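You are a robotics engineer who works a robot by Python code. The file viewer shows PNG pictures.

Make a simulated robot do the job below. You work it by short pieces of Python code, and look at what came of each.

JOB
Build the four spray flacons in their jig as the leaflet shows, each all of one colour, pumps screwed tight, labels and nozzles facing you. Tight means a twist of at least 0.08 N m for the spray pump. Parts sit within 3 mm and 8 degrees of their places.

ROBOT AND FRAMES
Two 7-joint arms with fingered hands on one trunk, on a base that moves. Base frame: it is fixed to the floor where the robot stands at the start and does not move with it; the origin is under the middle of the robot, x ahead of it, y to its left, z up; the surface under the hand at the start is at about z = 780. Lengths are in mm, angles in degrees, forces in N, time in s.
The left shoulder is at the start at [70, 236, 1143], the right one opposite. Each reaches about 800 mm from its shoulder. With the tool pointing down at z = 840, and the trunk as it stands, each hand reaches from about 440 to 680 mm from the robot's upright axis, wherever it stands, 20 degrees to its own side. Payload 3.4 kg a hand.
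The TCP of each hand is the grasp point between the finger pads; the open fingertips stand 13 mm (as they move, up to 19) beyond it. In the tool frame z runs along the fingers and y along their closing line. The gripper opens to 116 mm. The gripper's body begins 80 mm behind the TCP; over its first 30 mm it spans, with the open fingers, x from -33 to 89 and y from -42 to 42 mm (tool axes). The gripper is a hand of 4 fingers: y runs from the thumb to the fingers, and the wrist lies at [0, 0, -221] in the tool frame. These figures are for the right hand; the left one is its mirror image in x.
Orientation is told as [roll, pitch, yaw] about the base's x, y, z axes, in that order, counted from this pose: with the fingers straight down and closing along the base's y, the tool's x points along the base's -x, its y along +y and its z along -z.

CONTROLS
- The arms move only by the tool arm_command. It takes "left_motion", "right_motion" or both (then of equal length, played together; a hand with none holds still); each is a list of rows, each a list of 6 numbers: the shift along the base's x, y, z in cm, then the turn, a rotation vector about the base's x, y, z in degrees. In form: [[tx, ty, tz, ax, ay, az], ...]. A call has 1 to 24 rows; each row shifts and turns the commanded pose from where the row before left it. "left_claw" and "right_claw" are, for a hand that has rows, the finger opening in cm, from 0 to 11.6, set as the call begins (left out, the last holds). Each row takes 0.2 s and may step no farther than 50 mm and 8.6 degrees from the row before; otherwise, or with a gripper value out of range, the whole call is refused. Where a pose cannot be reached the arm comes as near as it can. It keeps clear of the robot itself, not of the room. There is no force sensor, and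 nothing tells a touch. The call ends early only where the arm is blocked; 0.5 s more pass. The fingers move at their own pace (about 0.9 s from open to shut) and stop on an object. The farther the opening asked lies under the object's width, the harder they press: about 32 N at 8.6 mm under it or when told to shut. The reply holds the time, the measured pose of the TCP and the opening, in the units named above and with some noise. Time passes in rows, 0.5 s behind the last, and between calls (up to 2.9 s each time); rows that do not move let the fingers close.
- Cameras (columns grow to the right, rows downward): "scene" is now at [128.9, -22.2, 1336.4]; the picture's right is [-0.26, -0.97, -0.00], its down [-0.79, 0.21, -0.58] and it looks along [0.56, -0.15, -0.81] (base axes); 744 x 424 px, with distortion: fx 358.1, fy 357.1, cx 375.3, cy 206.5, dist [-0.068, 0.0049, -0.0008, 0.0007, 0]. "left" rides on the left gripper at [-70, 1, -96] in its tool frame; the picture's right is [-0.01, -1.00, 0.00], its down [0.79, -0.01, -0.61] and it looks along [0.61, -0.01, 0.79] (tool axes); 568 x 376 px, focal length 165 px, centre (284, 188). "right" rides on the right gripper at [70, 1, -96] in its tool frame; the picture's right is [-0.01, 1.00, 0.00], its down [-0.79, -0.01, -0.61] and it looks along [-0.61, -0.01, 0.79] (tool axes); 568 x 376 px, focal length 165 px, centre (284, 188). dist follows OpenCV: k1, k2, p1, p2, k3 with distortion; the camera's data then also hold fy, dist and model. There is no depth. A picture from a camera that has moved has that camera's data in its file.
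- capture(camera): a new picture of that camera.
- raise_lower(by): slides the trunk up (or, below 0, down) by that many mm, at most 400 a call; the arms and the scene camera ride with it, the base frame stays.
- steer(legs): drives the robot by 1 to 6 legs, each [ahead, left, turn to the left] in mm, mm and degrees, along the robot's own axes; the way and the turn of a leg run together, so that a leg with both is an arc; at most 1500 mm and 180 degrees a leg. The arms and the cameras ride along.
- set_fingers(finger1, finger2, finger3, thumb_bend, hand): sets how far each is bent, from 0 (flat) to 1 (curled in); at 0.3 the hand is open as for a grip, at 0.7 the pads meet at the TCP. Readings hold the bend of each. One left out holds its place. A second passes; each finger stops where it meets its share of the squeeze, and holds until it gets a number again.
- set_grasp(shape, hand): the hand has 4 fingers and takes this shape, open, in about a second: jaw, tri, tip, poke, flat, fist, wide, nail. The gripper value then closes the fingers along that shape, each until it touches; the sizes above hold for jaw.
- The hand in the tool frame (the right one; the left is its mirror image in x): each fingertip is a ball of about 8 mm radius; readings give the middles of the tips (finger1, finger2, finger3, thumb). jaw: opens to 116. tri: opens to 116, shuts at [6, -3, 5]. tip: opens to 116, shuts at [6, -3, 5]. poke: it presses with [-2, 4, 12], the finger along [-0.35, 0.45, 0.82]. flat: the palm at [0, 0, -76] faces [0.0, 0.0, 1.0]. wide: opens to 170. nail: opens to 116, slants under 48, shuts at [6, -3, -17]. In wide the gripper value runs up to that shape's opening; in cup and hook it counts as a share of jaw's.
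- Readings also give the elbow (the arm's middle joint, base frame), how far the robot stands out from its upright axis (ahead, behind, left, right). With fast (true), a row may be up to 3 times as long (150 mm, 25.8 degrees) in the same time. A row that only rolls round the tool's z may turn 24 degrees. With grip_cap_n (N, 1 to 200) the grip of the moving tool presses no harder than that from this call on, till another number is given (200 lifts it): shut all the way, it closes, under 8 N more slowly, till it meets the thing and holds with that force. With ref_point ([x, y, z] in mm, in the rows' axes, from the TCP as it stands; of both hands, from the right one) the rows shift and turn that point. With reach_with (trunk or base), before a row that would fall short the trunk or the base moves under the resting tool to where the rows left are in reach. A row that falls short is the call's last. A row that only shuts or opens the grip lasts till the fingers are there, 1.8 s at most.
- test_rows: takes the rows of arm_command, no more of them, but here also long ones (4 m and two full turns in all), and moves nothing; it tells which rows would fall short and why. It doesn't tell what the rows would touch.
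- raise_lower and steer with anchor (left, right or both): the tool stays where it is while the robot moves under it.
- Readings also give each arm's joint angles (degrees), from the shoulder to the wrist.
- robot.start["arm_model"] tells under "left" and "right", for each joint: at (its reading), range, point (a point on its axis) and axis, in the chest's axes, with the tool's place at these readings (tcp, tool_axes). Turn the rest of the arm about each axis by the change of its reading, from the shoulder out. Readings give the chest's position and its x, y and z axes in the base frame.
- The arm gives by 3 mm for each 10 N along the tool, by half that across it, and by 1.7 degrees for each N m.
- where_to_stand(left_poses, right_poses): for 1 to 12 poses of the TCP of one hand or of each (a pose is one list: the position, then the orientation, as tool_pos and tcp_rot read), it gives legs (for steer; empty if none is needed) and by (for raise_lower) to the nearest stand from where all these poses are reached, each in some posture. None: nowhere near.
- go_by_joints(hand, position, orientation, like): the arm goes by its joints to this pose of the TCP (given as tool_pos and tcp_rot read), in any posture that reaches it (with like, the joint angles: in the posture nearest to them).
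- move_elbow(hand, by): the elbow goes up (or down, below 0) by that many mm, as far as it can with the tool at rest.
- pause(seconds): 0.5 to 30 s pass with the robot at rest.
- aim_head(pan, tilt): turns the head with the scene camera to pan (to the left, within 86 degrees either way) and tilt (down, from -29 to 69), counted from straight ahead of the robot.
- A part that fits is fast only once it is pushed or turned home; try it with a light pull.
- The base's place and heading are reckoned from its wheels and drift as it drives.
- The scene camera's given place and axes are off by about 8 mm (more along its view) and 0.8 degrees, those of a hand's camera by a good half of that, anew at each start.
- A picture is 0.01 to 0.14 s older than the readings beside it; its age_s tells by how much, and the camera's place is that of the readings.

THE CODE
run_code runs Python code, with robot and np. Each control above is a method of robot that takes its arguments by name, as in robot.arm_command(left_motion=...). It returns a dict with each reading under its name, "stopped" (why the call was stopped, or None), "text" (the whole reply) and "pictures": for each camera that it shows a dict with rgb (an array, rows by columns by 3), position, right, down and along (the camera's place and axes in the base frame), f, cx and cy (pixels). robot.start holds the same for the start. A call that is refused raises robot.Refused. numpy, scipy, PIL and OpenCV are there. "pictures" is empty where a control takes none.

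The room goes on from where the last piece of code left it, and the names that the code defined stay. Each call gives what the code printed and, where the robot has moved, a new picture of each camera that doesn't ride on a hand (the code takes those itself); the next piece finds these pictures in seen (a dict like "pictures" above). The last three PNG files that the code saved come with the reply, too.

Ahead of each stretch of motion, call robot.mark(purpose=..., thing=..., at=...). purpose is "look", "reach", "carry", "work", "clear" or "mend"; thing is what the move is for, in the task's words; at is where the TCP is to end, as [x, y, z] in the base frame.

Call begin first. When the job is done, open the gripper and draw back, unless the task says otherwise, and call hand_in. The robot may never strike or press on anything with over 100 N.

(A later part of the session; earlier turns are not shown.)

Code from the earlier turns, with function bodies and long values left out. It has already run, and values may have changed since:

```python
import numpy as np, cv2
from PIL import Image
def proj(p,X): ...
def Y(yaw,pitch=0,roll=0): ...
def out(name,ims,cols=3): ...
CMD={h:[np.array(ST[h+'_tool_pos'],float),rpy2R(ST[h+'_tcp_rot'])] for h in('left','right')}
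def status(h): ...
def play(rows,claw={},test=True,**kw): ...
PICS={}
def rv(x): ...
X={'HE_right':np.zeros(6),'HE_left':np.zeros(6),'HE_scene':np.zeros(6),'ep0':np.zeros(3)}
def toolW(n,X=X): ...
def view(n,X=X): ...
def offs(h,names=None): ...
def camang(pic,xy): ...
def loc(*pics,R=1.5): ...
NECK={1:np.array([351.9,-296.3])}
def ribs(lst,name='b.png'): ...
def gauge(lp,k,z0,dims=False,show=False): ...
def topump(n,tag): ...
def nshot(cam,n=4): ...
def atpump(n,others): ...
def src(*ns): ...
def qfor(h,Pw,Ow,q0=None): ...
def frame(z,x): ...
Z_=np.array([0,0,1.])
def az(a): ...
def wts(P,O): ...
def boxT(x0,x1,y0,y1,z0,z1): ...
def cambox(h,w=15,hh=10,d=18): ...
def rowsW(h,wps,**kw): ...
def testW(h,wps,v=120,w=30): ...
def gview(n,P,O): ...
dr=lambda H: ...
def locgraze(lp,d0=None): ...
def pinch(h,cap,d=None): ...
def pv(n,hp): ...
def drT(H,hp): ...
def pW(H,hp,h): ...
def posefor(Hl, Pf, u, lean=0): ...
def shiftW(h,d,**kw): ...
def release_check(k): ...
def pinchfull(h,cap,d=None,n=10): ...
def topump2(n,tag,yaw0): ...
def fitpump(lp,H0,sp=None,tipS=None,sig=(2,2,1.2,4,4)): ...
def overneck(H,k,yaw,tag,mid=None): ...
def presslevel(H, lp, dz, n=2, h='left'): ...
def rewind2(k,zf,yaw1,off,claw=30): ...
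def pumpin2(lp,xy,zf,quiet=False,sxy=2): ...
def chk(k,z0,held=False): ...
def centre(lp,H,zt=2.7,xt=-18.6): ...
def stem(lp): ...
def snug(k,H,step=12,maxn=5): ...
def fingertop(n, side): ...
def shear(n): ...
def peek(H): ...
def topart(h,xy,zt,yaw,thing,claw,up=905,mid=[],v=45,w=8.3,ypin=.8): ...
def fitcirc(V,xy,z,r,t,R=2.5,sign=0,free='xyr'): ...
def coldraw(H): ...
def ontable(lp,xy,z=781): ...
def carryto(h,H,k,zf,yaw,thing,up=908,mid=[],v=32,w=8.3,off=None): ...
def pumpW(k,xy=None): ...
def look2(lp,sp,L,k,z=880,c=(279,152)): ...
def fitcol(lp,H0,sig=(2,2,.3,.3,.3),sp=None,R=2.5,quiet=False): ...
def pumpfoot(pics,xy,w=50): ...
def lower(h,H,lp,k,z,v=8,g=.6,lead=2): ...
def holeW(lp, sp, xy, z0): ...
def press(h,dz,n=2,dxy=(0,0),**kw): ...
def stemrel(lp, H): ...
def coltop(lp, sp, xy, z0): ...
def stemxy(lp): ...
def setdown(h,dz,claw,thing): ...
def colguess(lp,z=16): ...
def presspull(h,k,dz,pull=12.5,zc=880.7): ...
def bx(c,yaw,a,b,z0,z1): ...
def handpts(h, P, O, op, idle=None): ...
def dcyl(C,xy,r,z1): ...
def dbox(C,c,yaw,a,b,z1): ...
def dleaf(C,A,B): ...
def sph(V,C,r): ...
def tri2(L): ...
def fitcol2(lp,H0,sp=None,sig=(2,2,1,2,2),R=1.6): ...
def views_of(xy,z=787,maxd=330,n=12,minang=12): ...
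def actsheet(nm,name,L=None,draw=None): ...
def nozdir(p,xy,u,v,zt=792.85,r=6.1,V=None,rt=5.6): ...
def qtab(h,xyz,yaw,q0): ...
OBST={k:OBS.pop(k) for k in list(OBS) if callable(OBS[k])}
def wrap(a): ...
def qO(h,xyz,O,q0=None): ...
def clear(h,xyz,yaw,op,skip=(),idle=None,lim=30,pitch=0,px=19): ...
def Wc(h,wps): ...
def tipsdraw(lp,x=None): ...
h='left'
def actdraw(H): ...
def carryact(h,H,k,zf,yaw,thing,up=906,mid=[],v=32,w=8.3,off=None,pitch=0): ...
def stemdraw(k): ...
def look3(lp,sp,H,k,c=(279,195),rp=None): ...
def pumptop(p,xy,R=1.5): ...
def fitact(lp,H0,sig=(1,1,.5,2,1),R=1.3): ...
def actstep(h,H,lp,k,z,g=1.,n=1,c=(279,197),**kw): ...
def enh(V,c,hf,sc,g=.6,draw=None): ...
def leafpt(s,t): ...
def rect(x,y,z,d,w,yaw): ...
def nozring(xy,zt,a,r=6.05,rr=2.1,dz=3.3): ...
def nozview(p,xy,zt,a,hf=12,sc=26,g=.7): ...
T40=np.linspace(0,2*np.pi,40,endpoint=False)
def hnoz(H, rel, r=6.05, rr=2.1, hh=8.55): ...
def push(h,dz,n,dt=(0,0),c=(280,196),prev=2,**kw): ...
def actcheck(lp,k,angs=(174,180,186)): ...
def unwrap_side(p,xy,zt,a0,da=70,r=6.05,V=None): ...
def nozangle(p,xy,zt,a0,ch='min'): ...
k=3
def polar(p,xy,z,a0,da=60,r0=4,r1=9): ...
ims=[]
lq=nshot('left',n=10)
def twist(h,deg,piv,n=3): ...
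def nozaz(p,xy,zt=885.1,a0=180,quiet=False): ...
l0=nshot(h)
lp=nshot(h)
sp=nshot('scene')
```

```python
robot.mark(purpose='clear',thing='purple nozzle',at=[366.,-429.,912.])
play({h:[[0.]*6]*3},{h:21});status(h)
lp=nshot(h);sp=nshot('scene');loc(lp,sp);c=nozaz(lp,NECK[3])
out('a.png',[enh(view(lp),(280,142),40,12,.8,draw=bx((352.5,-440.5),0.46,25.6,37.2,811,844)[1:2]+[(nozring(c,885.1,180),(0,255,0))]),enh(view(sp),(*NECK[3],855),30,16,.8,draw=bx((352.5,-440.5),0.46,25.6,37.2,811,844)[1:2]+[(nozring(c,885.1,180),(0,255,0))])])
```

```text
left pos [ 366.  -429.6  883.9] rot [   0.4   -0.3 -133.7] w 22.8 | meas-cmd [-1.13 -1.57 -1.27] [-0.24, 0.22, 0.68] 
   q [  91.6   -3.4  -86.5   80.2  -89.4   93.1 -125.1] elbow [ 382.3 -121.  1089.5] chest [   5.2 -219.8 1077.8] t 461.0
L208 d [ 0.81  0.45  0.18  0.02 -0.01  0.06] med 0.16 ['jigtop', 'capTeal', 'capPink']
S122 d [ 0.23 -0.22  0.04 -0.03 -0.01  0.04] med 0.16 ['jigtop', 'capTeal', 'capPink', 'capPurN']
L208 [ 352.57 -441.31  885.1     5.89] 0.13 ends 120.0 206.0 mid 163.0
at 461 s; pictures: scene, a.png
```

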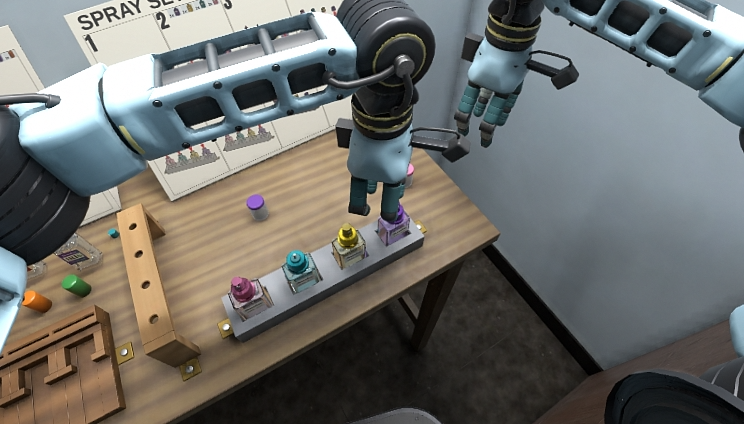

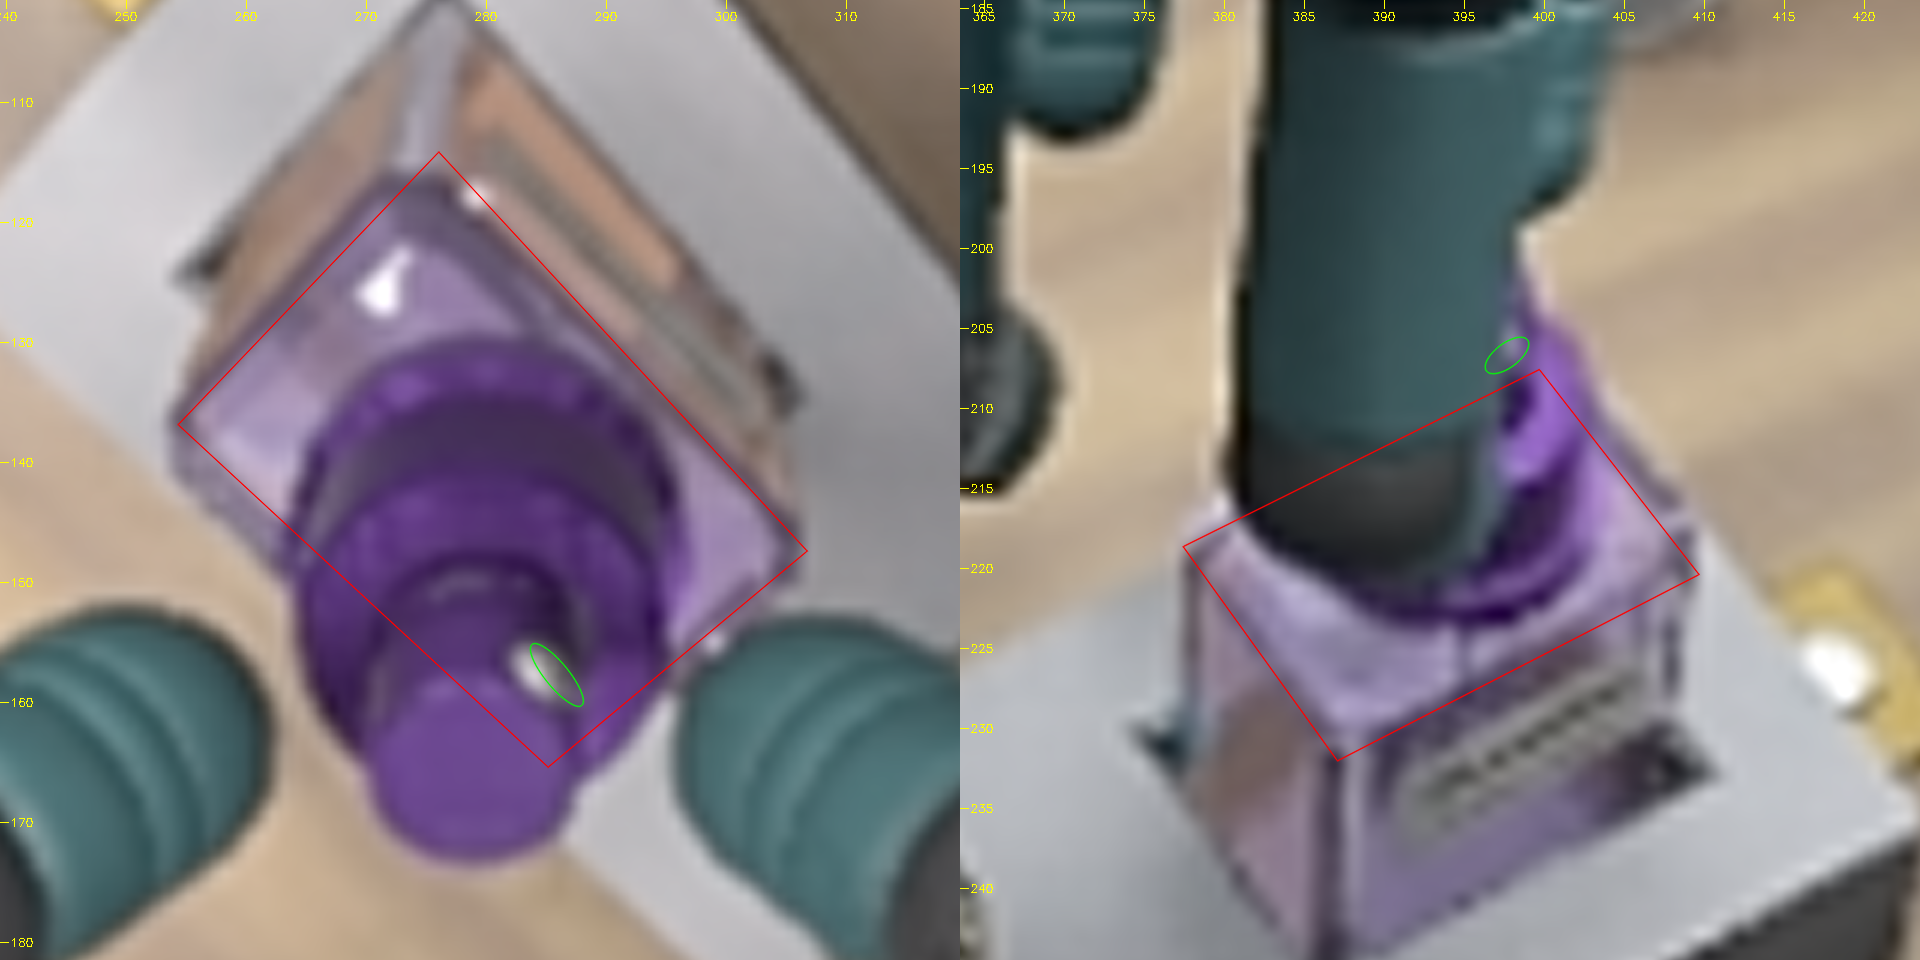

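```python
for nm in('actPink','actYel','actPur','colYel'): OBST.pop(nm,None)
res=[]
for px in(-19,19):
  for yaw in range(-180,180,4):
    for pitch in(-20,-15,-10,-5,0,5,10):
        for roll in(-3,0,3):
            O=Y(yaw,pitch,roll);c=clear('left',[*X['actTeal'],794.5],O,19,skip=('actTeal',),lim=25,px=px);m=min(list(c.values())+[25])
            if m>=4:
                P=np.r_[X['actTeal'],794.5]-O@[-px,0,0];low=min((P+O@[x,y,4.3])[2] for x in(-19,19) for y in(-17,17))
                if low>788.5: res.append((m,px,yaw,pitch,roll,c))
res.sort(key=lambda r:-r[0])
seen_=set()
for r in res:
    key=(r[1],r[2]//12,r[4]==0)
    if key not in seen_: seen_.add(key);print(r)
```

```text
(5, -19, -48, -10, -3, {'leaf1': 7, 'rack': 5, 'iris': 12})
(5, -19, -8, -5, 3, {'leaf1': 5, 'rack': 5, 'iris': 8})
(5, 19, 172, 5, -3, {'leaf1': 5, 'rack': 5, 'iris': 8})
(4, -19, -52, -10, -3, {'leaf1': 8, 'rack': 4, 'iris': 13})
(4, -19, -8, -5, 0, {'leaf1': 4, 'rack': 6, 'iris': 6})
(4, -19, 0, -5, 3, {'leaf1': 5, 'rack': 10, 'iris': 4})
(4, 19, -180, 0, -3, {'leaf1': 4, 'rack': 16, 'iris': 8})
(4, 19, -180, 0, 0, {'leaf1': 4, 'rack': 16, 'iris': 8})
(4, 19, 172, 5, 0, {'leaf1': 4, 'rack': 6, 'iris': 6})
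at 461 s; pictures: none, as the robot has not moved
```

```python
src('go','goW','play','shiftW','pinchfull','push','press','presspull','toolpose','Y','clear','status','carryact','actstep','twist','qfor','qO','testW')
print(status('left'))
```

```text
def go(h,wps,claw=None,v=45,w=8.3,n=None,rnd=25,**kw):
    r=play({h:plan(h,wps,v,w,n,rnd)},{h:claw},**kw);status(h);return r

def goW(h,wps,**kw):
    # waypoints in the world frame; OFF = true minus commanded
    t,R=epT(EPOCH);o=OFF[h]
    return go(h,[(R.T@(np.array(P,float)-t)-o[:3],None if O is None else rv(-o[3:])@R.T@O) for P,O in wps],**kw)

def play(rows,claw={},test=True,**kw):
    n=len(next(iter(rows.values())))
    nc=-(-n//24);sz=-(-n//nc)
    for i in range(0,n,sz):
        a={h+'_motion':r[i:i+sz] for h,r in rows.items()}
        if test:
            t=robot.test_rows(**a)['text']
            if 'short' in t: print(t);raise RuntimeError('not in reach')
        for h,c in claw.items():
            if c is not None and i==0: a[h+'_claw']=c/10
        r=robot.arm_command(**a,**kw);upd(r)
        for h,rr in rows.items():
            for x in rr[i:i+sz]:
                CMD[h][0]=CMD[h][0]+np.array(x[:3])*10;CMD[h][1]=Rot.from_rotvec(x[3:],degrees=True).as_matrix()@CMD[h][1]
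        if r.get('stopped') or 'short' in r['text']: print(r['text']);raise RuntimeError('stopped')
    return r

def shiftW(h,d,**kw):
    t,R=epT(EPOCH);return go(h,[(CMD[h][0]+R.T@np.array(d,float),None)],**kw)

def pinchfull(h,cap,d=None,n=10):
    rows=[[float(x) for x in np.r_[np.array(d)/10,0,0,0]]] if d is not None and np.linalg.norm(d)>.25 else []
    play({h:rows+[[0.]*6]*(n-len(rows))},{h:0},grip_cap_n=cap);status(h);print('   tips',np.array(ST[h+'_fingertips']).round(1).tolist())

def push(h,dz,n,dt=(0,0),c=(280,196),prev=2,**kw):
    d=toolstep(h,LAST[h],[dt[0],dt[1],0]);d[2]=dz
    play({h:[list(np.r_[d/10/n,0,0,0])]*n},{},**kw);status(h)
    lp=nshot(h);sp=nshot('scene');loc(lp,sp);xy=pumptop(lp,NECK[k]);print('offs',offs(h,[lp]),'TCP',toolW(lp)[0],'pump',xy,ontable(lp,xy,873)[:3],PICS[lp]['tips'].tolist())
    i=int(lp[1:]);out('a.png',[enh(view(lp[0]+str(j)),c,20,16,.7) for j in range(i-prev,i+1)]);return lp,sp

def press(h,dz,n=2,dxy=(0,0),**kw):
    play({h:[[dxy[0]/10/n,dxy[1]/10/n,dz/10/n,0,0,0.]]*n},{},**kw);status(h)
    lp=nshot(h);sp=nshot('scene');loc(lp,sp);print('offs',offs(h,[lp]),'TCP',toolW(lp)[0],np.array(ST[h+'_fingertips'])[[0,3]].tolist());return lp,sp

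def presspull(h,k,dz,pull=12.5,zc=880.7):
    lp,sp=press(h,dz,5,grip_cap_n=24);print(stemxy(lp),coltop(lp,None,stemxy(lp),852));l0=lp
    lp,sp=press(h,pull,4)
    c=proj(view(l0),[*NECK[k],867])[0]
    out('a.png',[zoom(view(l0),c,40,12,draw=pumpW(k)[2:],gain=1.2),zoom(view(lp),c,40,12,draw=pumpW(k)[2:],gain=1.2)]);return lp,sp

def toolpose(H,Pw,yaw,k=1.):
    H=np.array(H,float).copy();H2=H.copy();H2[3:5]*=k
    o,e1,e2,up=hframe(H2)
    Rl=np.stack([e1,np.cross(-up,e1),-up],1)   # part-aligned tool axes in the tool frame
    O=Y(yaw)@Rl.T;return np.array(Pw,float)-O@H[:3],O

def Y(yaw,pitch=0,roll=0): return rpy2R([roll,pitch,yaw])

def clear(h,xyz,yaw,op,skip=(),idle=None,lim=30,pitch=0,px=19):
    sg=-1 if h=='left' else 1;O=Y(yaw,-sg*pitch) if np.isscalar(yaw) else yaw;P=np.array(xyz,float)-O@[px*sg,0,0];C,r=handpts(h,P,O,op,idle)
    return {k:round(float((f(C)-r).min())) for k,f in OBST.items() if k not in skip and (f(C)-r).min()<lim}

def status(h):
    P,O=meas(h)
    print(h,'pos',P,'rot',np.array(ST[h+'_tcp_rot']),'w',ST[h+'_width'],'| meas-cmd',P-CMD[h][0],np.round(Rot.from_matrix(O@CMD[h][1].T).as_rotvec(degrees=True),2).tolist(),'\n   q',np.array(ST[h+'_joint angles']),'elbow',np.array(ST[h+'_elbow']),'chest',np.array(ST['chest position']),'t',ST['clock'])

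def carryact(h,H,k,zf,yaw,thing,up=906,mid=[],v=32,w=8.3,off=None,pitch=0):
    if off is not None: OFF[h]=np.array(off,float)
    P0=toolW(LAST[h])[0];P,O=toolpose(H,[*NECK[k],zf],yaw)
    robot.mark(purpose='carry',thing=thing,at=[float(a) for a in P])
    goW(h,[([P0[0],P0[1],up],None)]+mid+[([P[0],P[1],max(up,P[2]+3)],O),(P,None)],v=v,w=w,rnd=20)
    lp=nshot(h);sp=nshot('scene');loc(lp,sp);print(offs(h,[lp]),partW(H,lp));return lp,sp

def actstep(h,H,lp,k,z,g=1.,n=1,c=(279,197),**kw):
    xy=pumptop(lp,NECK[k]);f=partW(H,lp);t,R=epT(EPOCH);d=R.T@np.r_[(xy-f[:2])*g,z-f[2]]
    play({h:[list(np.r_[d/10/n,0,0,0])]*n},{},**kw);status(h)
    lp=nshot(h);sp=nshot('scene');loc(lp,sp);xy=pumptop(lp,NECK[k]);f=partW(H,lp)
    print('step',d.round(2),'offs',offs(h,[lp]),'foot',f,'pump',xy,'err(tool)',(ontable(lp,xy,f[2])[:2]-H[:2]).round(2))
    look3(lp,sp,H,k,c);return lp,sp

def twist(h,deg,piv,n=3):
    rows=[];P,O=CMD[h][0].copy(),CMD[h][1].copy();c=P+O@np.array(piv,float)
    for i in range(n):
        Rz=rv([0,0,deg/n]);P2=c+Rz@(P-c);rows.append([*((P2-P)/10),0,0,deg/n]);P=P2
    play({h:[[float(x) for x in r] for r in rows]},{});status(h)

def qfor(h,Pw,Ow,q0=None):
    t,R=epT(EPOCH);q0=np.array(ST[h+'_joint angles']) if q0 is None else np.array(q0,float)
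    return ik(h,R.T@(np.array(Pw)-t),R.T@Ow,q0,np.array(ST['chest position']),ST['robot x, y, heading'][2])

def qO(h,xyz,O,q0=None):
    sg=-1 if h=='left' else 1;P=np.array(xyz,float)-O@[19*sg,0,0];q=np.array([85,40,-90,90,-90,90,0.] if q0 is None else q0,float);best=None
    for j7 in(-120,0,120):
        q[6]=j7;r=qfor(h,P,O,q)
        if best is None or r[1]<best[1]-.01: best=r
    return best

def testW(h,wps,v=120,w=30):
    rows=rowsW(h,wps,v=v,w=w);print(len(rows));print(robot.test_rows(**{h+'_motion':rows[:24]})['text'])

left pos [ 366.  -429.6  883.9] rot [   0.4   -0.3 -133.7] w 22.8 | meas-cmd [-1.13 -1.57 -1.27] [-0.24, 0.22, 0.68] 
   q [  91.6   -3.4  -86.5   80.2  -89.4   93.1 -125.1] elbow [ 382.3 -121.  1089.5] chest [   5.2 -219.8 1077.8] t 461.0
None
at 461 s; pictures: none, as the robot has not moved
```

```python
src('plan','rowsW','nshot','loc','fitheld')
sp=nshot('scene');loc(sp);V=view(sp)
Image.fromarray(np.asarray(V['rgb'])).resize((1488,848),Image.BICUBIC).save('b.png')
out('a.png',[enh(V,(588.1,-59.3,790),40,12,.7)])
print(actTeal, capYel, capTeal, capPink, capPurN)
```

```text
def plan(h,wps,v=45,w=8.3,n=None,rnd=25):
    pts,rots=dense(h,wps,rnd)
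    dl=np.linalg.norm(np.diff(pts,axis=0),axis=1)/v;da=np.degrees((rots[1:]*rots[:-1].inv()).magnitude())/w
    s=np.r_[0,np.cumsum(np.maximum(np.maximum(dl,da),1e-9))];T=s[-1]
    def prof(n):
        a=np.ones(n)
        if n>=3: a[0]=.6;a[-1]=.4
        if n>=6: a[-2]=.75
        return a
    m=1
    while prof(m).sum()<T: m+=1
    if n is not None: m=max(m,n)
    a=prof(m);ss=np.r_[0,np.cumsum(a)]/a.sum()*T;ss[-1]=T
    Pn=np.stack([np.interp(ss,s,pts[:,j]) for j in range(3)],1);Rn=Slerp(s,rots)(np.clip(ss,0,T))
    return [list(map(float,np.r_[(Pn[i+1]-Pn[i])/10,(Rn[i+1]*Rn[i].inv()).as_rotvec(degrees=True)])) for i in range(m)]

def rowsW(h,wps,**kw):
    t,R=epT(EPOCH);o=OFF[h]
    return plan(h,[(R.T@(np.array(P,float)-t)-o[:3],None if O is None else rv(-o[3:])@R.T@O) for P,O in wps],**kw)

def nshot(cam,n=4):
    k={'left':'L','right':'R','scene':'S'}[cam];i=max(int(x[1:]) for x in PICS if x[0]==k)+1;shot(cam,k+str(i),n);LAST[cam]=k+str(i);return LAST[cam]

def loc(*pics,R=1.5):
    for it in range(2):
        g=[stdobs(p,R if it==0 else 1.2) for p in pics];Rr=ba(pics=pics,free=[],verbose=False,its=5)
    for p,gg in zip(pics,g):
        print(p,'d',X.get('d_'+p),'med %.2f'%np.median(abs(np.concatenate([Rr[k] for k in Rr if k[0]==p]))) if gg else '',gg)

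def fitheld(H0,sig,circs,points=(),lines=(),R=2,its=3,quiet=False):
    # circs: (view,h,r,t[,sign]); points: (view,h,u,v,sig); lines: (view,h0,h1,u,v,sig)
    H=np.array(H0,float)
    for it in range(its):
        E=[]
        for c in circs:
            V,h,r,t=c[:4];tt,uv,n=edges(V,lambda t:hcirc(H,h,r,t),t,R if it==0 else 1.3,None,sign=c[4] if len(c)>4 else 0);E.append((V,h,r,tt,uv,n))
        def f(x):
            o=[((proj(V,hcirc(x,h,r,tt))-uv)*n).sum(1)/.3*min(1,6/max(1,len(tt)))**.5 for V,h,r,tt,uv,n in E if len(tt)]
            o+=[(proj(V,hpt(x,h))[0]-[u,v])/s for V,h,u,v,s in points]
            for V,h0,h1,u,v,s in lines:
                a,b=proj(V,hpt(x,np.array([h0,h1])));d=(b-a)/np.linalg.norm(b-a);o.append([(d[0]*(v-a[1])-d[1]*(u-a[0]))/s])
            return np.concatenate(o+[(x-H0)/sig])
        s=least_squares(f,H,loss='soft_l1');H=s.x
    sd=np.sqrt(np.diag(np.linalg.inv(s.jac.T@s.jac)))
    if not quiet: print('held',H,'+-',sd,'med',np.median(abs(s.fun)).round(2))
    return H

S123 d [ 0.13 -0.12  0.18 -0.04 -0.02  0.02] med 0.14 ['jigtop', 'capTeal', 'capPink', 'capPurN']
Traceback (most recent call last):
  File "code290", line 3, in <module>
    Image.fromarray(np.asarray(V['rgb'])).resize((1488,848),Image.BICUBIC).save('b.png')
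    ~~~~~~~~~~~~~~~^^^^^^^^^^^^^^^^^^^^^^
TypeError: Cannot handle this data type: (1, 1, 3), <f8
at 461 s; pictures: none, as the robot has not moved
```

```python
Image.fromarray(np.clip(V['rgb'],0,255).astype(np.uint8)).resize((1488,848),Image.BICUBIC).save('b.png')
out('a.png',[enh(V,(588.1,-59.3,790),40,12,.7)])
print(actTeal, capYel, capTeal, capPink, capPurN)
```

```text
Traceback (most recent call last):
  File "code291", line 3, in <module>
    print(actTeal, capYel, capTeal, capPink, capPurN)
          ^^^^^^^
NameError: name 'actTeal' is not defined
at 461 s; pictures: b.png, a.png
```

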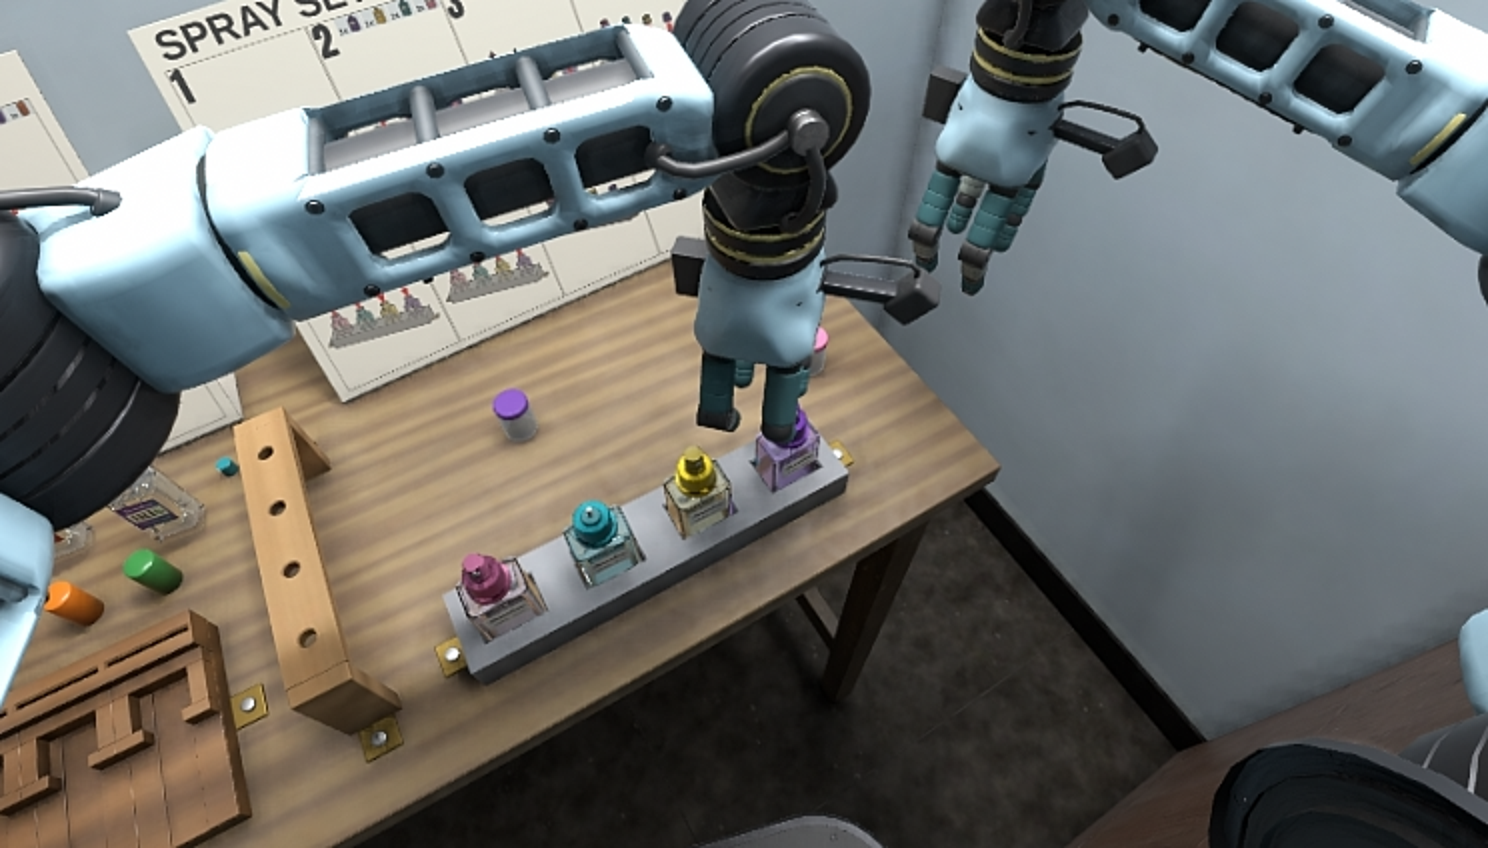

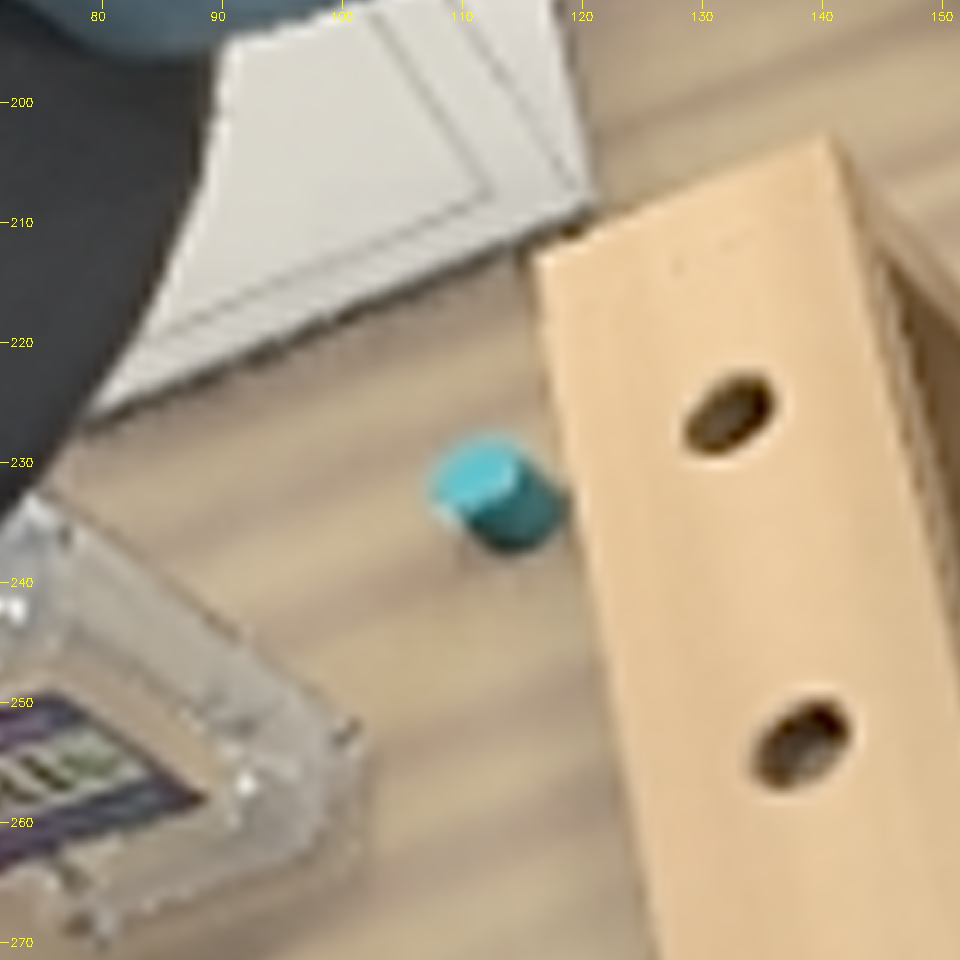

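```python
aT=np.array([588.1,-59.3])
sp=nshot('scene',12);loc(sp);V=view(sp)
c,e=fitcirc(V,aT,792.85,5.8,T40,free='xy');print(c,e, np.degrees(camang(sp,aT)))
ims=[enh(V,np.r_[aT,789],12,26,.9)]+[nozview(sp,c,792.85,a,g=.9) for a in (60,90,110,130,150)]
out('a.png',ims)
# which earlier pictures show this part large?
L=[]
for n,p in PICS.items():
    try:
        W=view(n);uv=proj(W,np.r_[aT,789])[0];d=np.linalg.norm(W['position']-np.r_[aT,789]);hh,ww=np.asarray(p['rgb']).shape[:2]
        if (np.r_[aT,789]-W['position'])@W['along']>0 and 5<uv[0]<ww-5 and 5<uv[1]<hh-5:
            px=np.asarray(p['rgb'])[int(round(uv[1])),int(round(uv[0]))].astype(float)
            if px[1]>px[0]+15: L.append((round(p['f']/d,2),n,int(np.degrees(camang(n,aT)))))
    except Exception as ex: pass
print(sorted(L,reverse=True)[:40])
```

```text
S124 d [ 0.17 -0.16  0.15 -0.03 -0.01  0.02] med 0.14 ['jigtop', 'capTeal', 'capPink', 'capPurN']
[587.32 -59.39 792.85   5.8 ] 0.18 -154.42707967498666
[(np.float64(0.75), 'L15', -155), (np.float64(0.67), 'S18', 172), (np.float64(0.66), 'L37', -162), (np.float64(0.66), 'L195', -107), (np.float64(0.65), 'L196', -107), (np.float64(0.64), 'L13', -155), (np.float64(0.6), 'L16', -155), (np.float64(0.58), 'L78', -165), (np.float64(0.57), 'L76', -165), (np.float64(0.55), 'S8', 176), (np.float64(0.55), 'S5', 176), (np.float64(0.55), 'S4', 176), (np.float64(0.55), 'S16', 176), (np.float64(0.55), 'S15', 175), (np.float64(0.55), 'S13', 175), (np.float64(0.55), 'S12', 175), (np.float64(0.55), 'S11', 176), (np.float64(0.54), 'S17', 175), (np.float64(0.52), 'S92', -154), (np.float64(0.52), 'S91', -154), (np.float64(0.52), 'S90', -154), (np.float64(0.52), 'S88', -154), (np.float64(0.52), 'S86', -154), (np.float64(0.52), 'S84', -154), (np.float64(0.52), 'S82', -154),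 (np.float64(0.51), 'S99', -154), (np.float64(0.51), 'S98', -154), (np.float64(0.51), 'S97', -154), (np.float64(0.51), 'S96', -154), (np.float64(0.51), 'S95', -154), (np.float64(0.51), 'S94', -154), (np.float64(0.51), 'S93', -154), (np.float64(0.51), 'S89', -154), (np.float64(0.51), 'S87', -154), (np.float64(0.51), 'S85', -154), (np.float64(0.51), 'S83', -154), (np.float64(0.51), 'S81', -154), (np.float64(0.51), 'S80', -154), (np.float64(0.51), 'S79', -154), (np.float64(0.51), 'S78', -154)]
at 461 s; pictures: a.png
```

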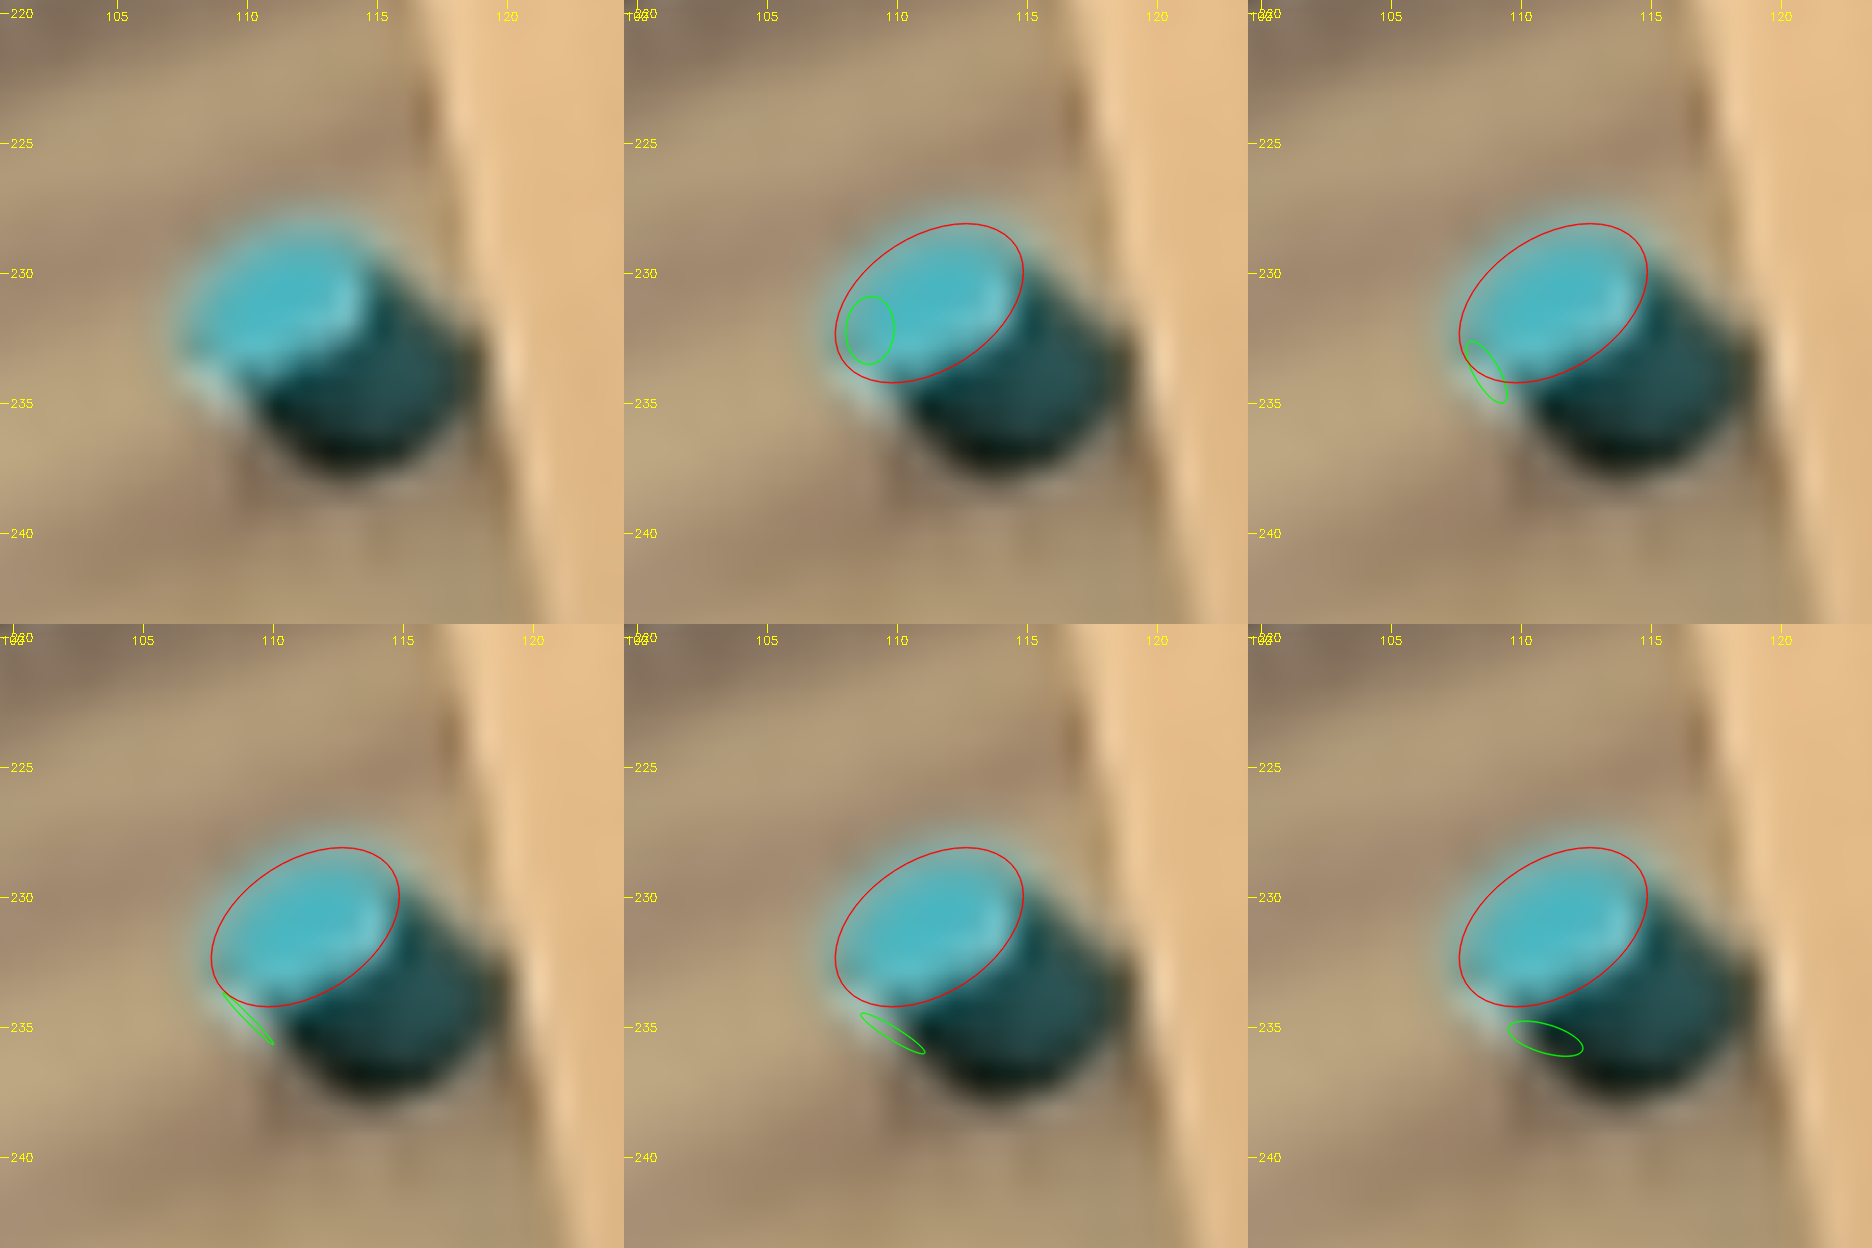

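```python
from collections import defaultdict
g=defaultdict(list)
for s,n,a in sorted(L,reverse=True): g[a//10].append((float(s),n,a))
print({k_:v[:3] for k_,v in g.items()})
ns=['S18','S8','S16','L15','L37','L195','L13','L78']
ims=[]
for n in ns:
    W=view(n);im=enh(W,np.r_[aT,788],11,22,.9);cv2.putText(im,n+' %d'%np.degrees(camang(n,aT)),(40,60),0,1,(255,0,0),2);ims.append(im)
out('a.png',ims,4)
```

```text
{-16: [(0.75, 'L15', -155), (0.64, 'L13', -155), (0.6, 'L16', -155)], 17: [(0.67, 'S18', 172), (0.55, 'S8', 176), (0.55, 'S5', 176)], -17: [(0.66, 'L37', -162), (0.58, 'L78', -165), (0.57, 'L76', -165)], -11: [(0.66, 'L195', -107), (0.65, 'L196', -107), (0.38, 'R18', -101)], -12: [(0.45, 'L145', -116), (0.45, 'L144', -116), (0.32, 'L59', -118)], -14: [(0.44, 'R15', -135), (0.44, 'L94', -139), (0.4, 'L27', -140)], -15: [(0.44, 'L95', -141)], -9: [(0.42, 'R14', -89), (0.4, 'R13', -88)], -13: [(0.4, 'R7', -127), (0.4, 'R6', -127), (0.4, 'R5', -127)], 7: [(0.25, 'L3', 76)], 9: [(0.25, 'L2', 98)]}
at 461 s; pictures: a.png
```

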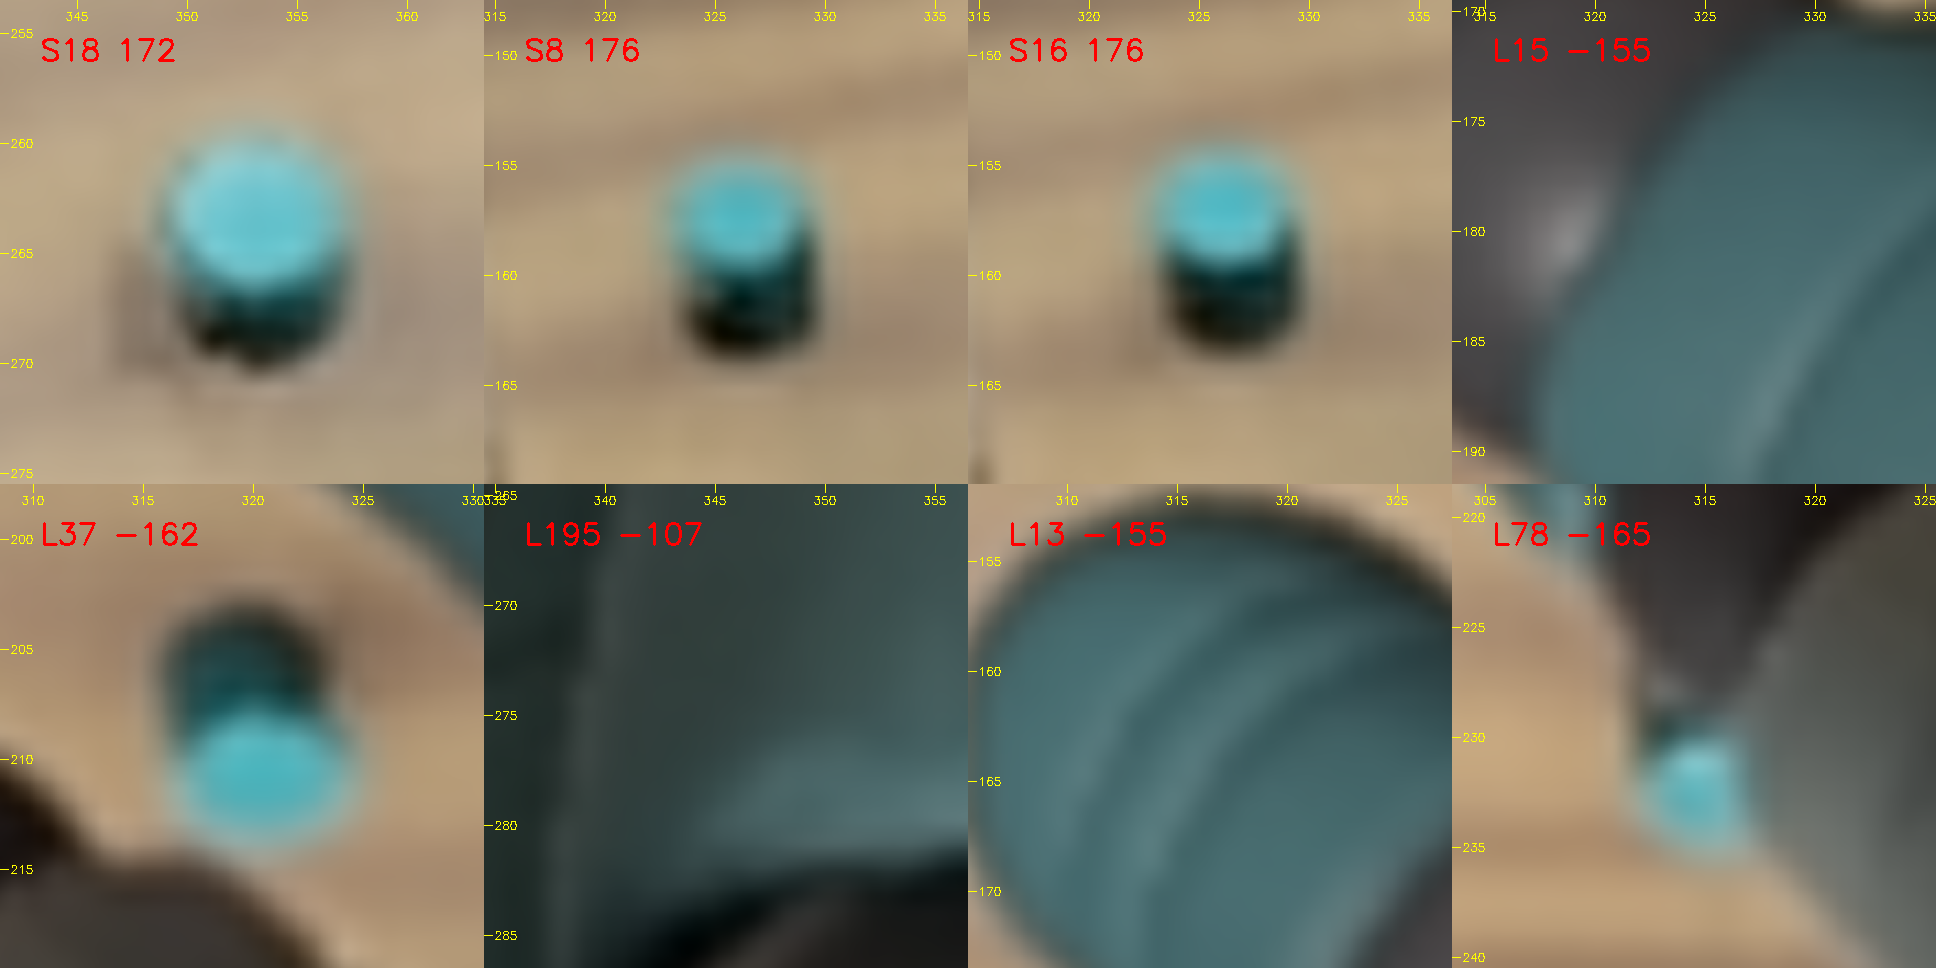

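```python
ns=['L2','L3','L145','L59','R14','R18','L94','S92']
ims=[]
for n in ns:
    W=view(n);im=enh(W,np.r_[aT,788],8,30,.9);cv2.putText(im,n+' %d'%np.degrees(camang(n,aT)),(40,60),0,1,(255,0,0),2);ims.append(im)
out('a.png',ims,4)
lp=nshot('left')
Image.fromarray(np.clip(view(lp)['rgb'],0,255).astype(np.uint8)).resize((1136,752),Image.BICUBIC).save('b.png')
```

```text
at 461 s; pictures: a.png, b.png
```

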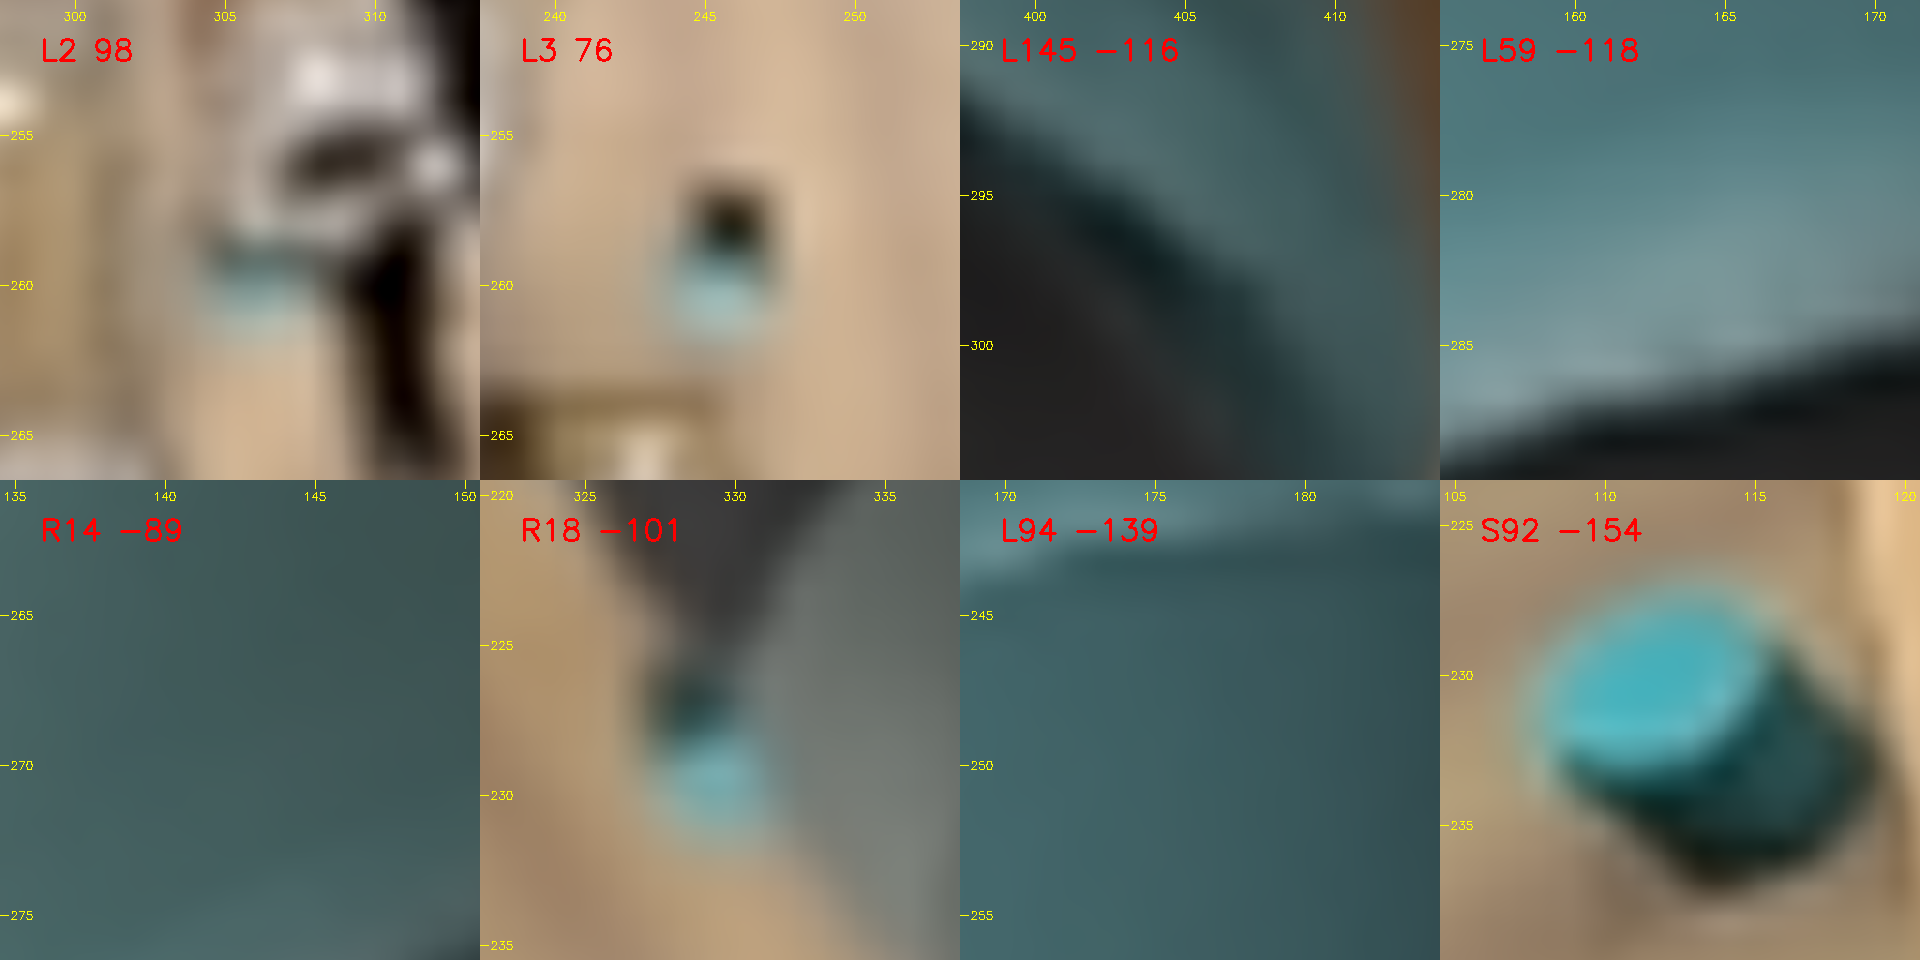

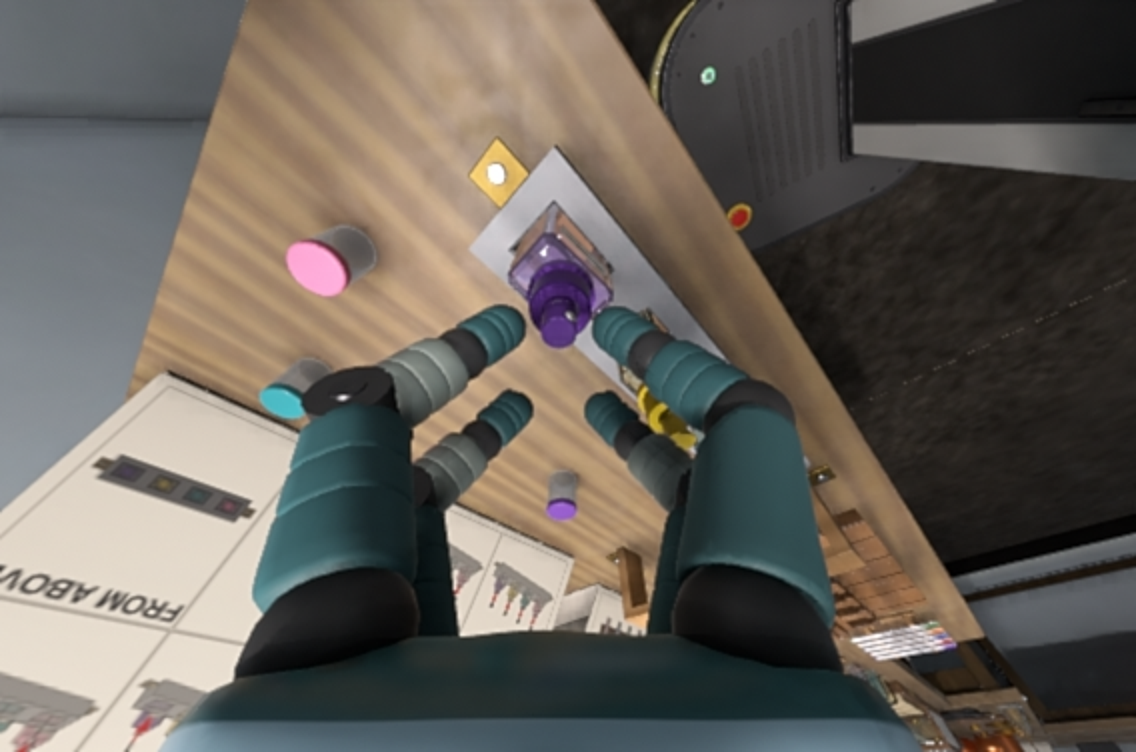

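```python
def rectview(n,c,hw=12,st=.05,ref=None):
    W=view(n);Wr=view(ref or n);d=np.r_[c,789]-Wr['position'];d/=np.linalg.norm(d);e1=np.cross(d,Z_);e1/=np.linalg.norm(e1);e2=np.cross(d,e1)
    g=np.arange(-hw,hw,st);A,B=np.meshgrid(g,g);Pw=np.r_[c,787]+A[...,None]*e1+B[...,None]*e2
    uv=proj(W,Pw.reshape(-1,3)).reshape(*A.shape,2).astype(np.float32)
    return cv2.remap(np.asarray(W['rgb'],np.float32),uv[...,0],uv[...,1],cv2.INTER_CUBIC)
ims=[]
for grp in ([n for s,n,a in L if n[0]=='S' and a<0],[n for s,n,a in L if n[0]=='S' and a>0]):
    S_=[]
    for n in grp:
        try:
            c,e=fitcirc(view(n),aT,792.85,5.9,T40,free='xy');im=rectview(n,c[:2],ref=grp[0])
            if np.linalg.norm(c[:2]-aT)<2.5 and im[20,20,0]>im[20,20,2]: S_.append(im)
        except Exception as ex: pass
    S_=np.array(S_);print(len(grp),len(S_))
    ims+= [np.clip(255*(np.clip(S_.mean(0),0,255)/255)**.8,0,255).astype(np.uint8),np.clip(S_.std(0)*8,0,255).astype(np.uint8),np.clip(S_.max(0),0,255).astype(np.uint8)]
out('a.png',ims,3)
```

```text
103 102
12 12
at 461 s; pictures: a.png
```

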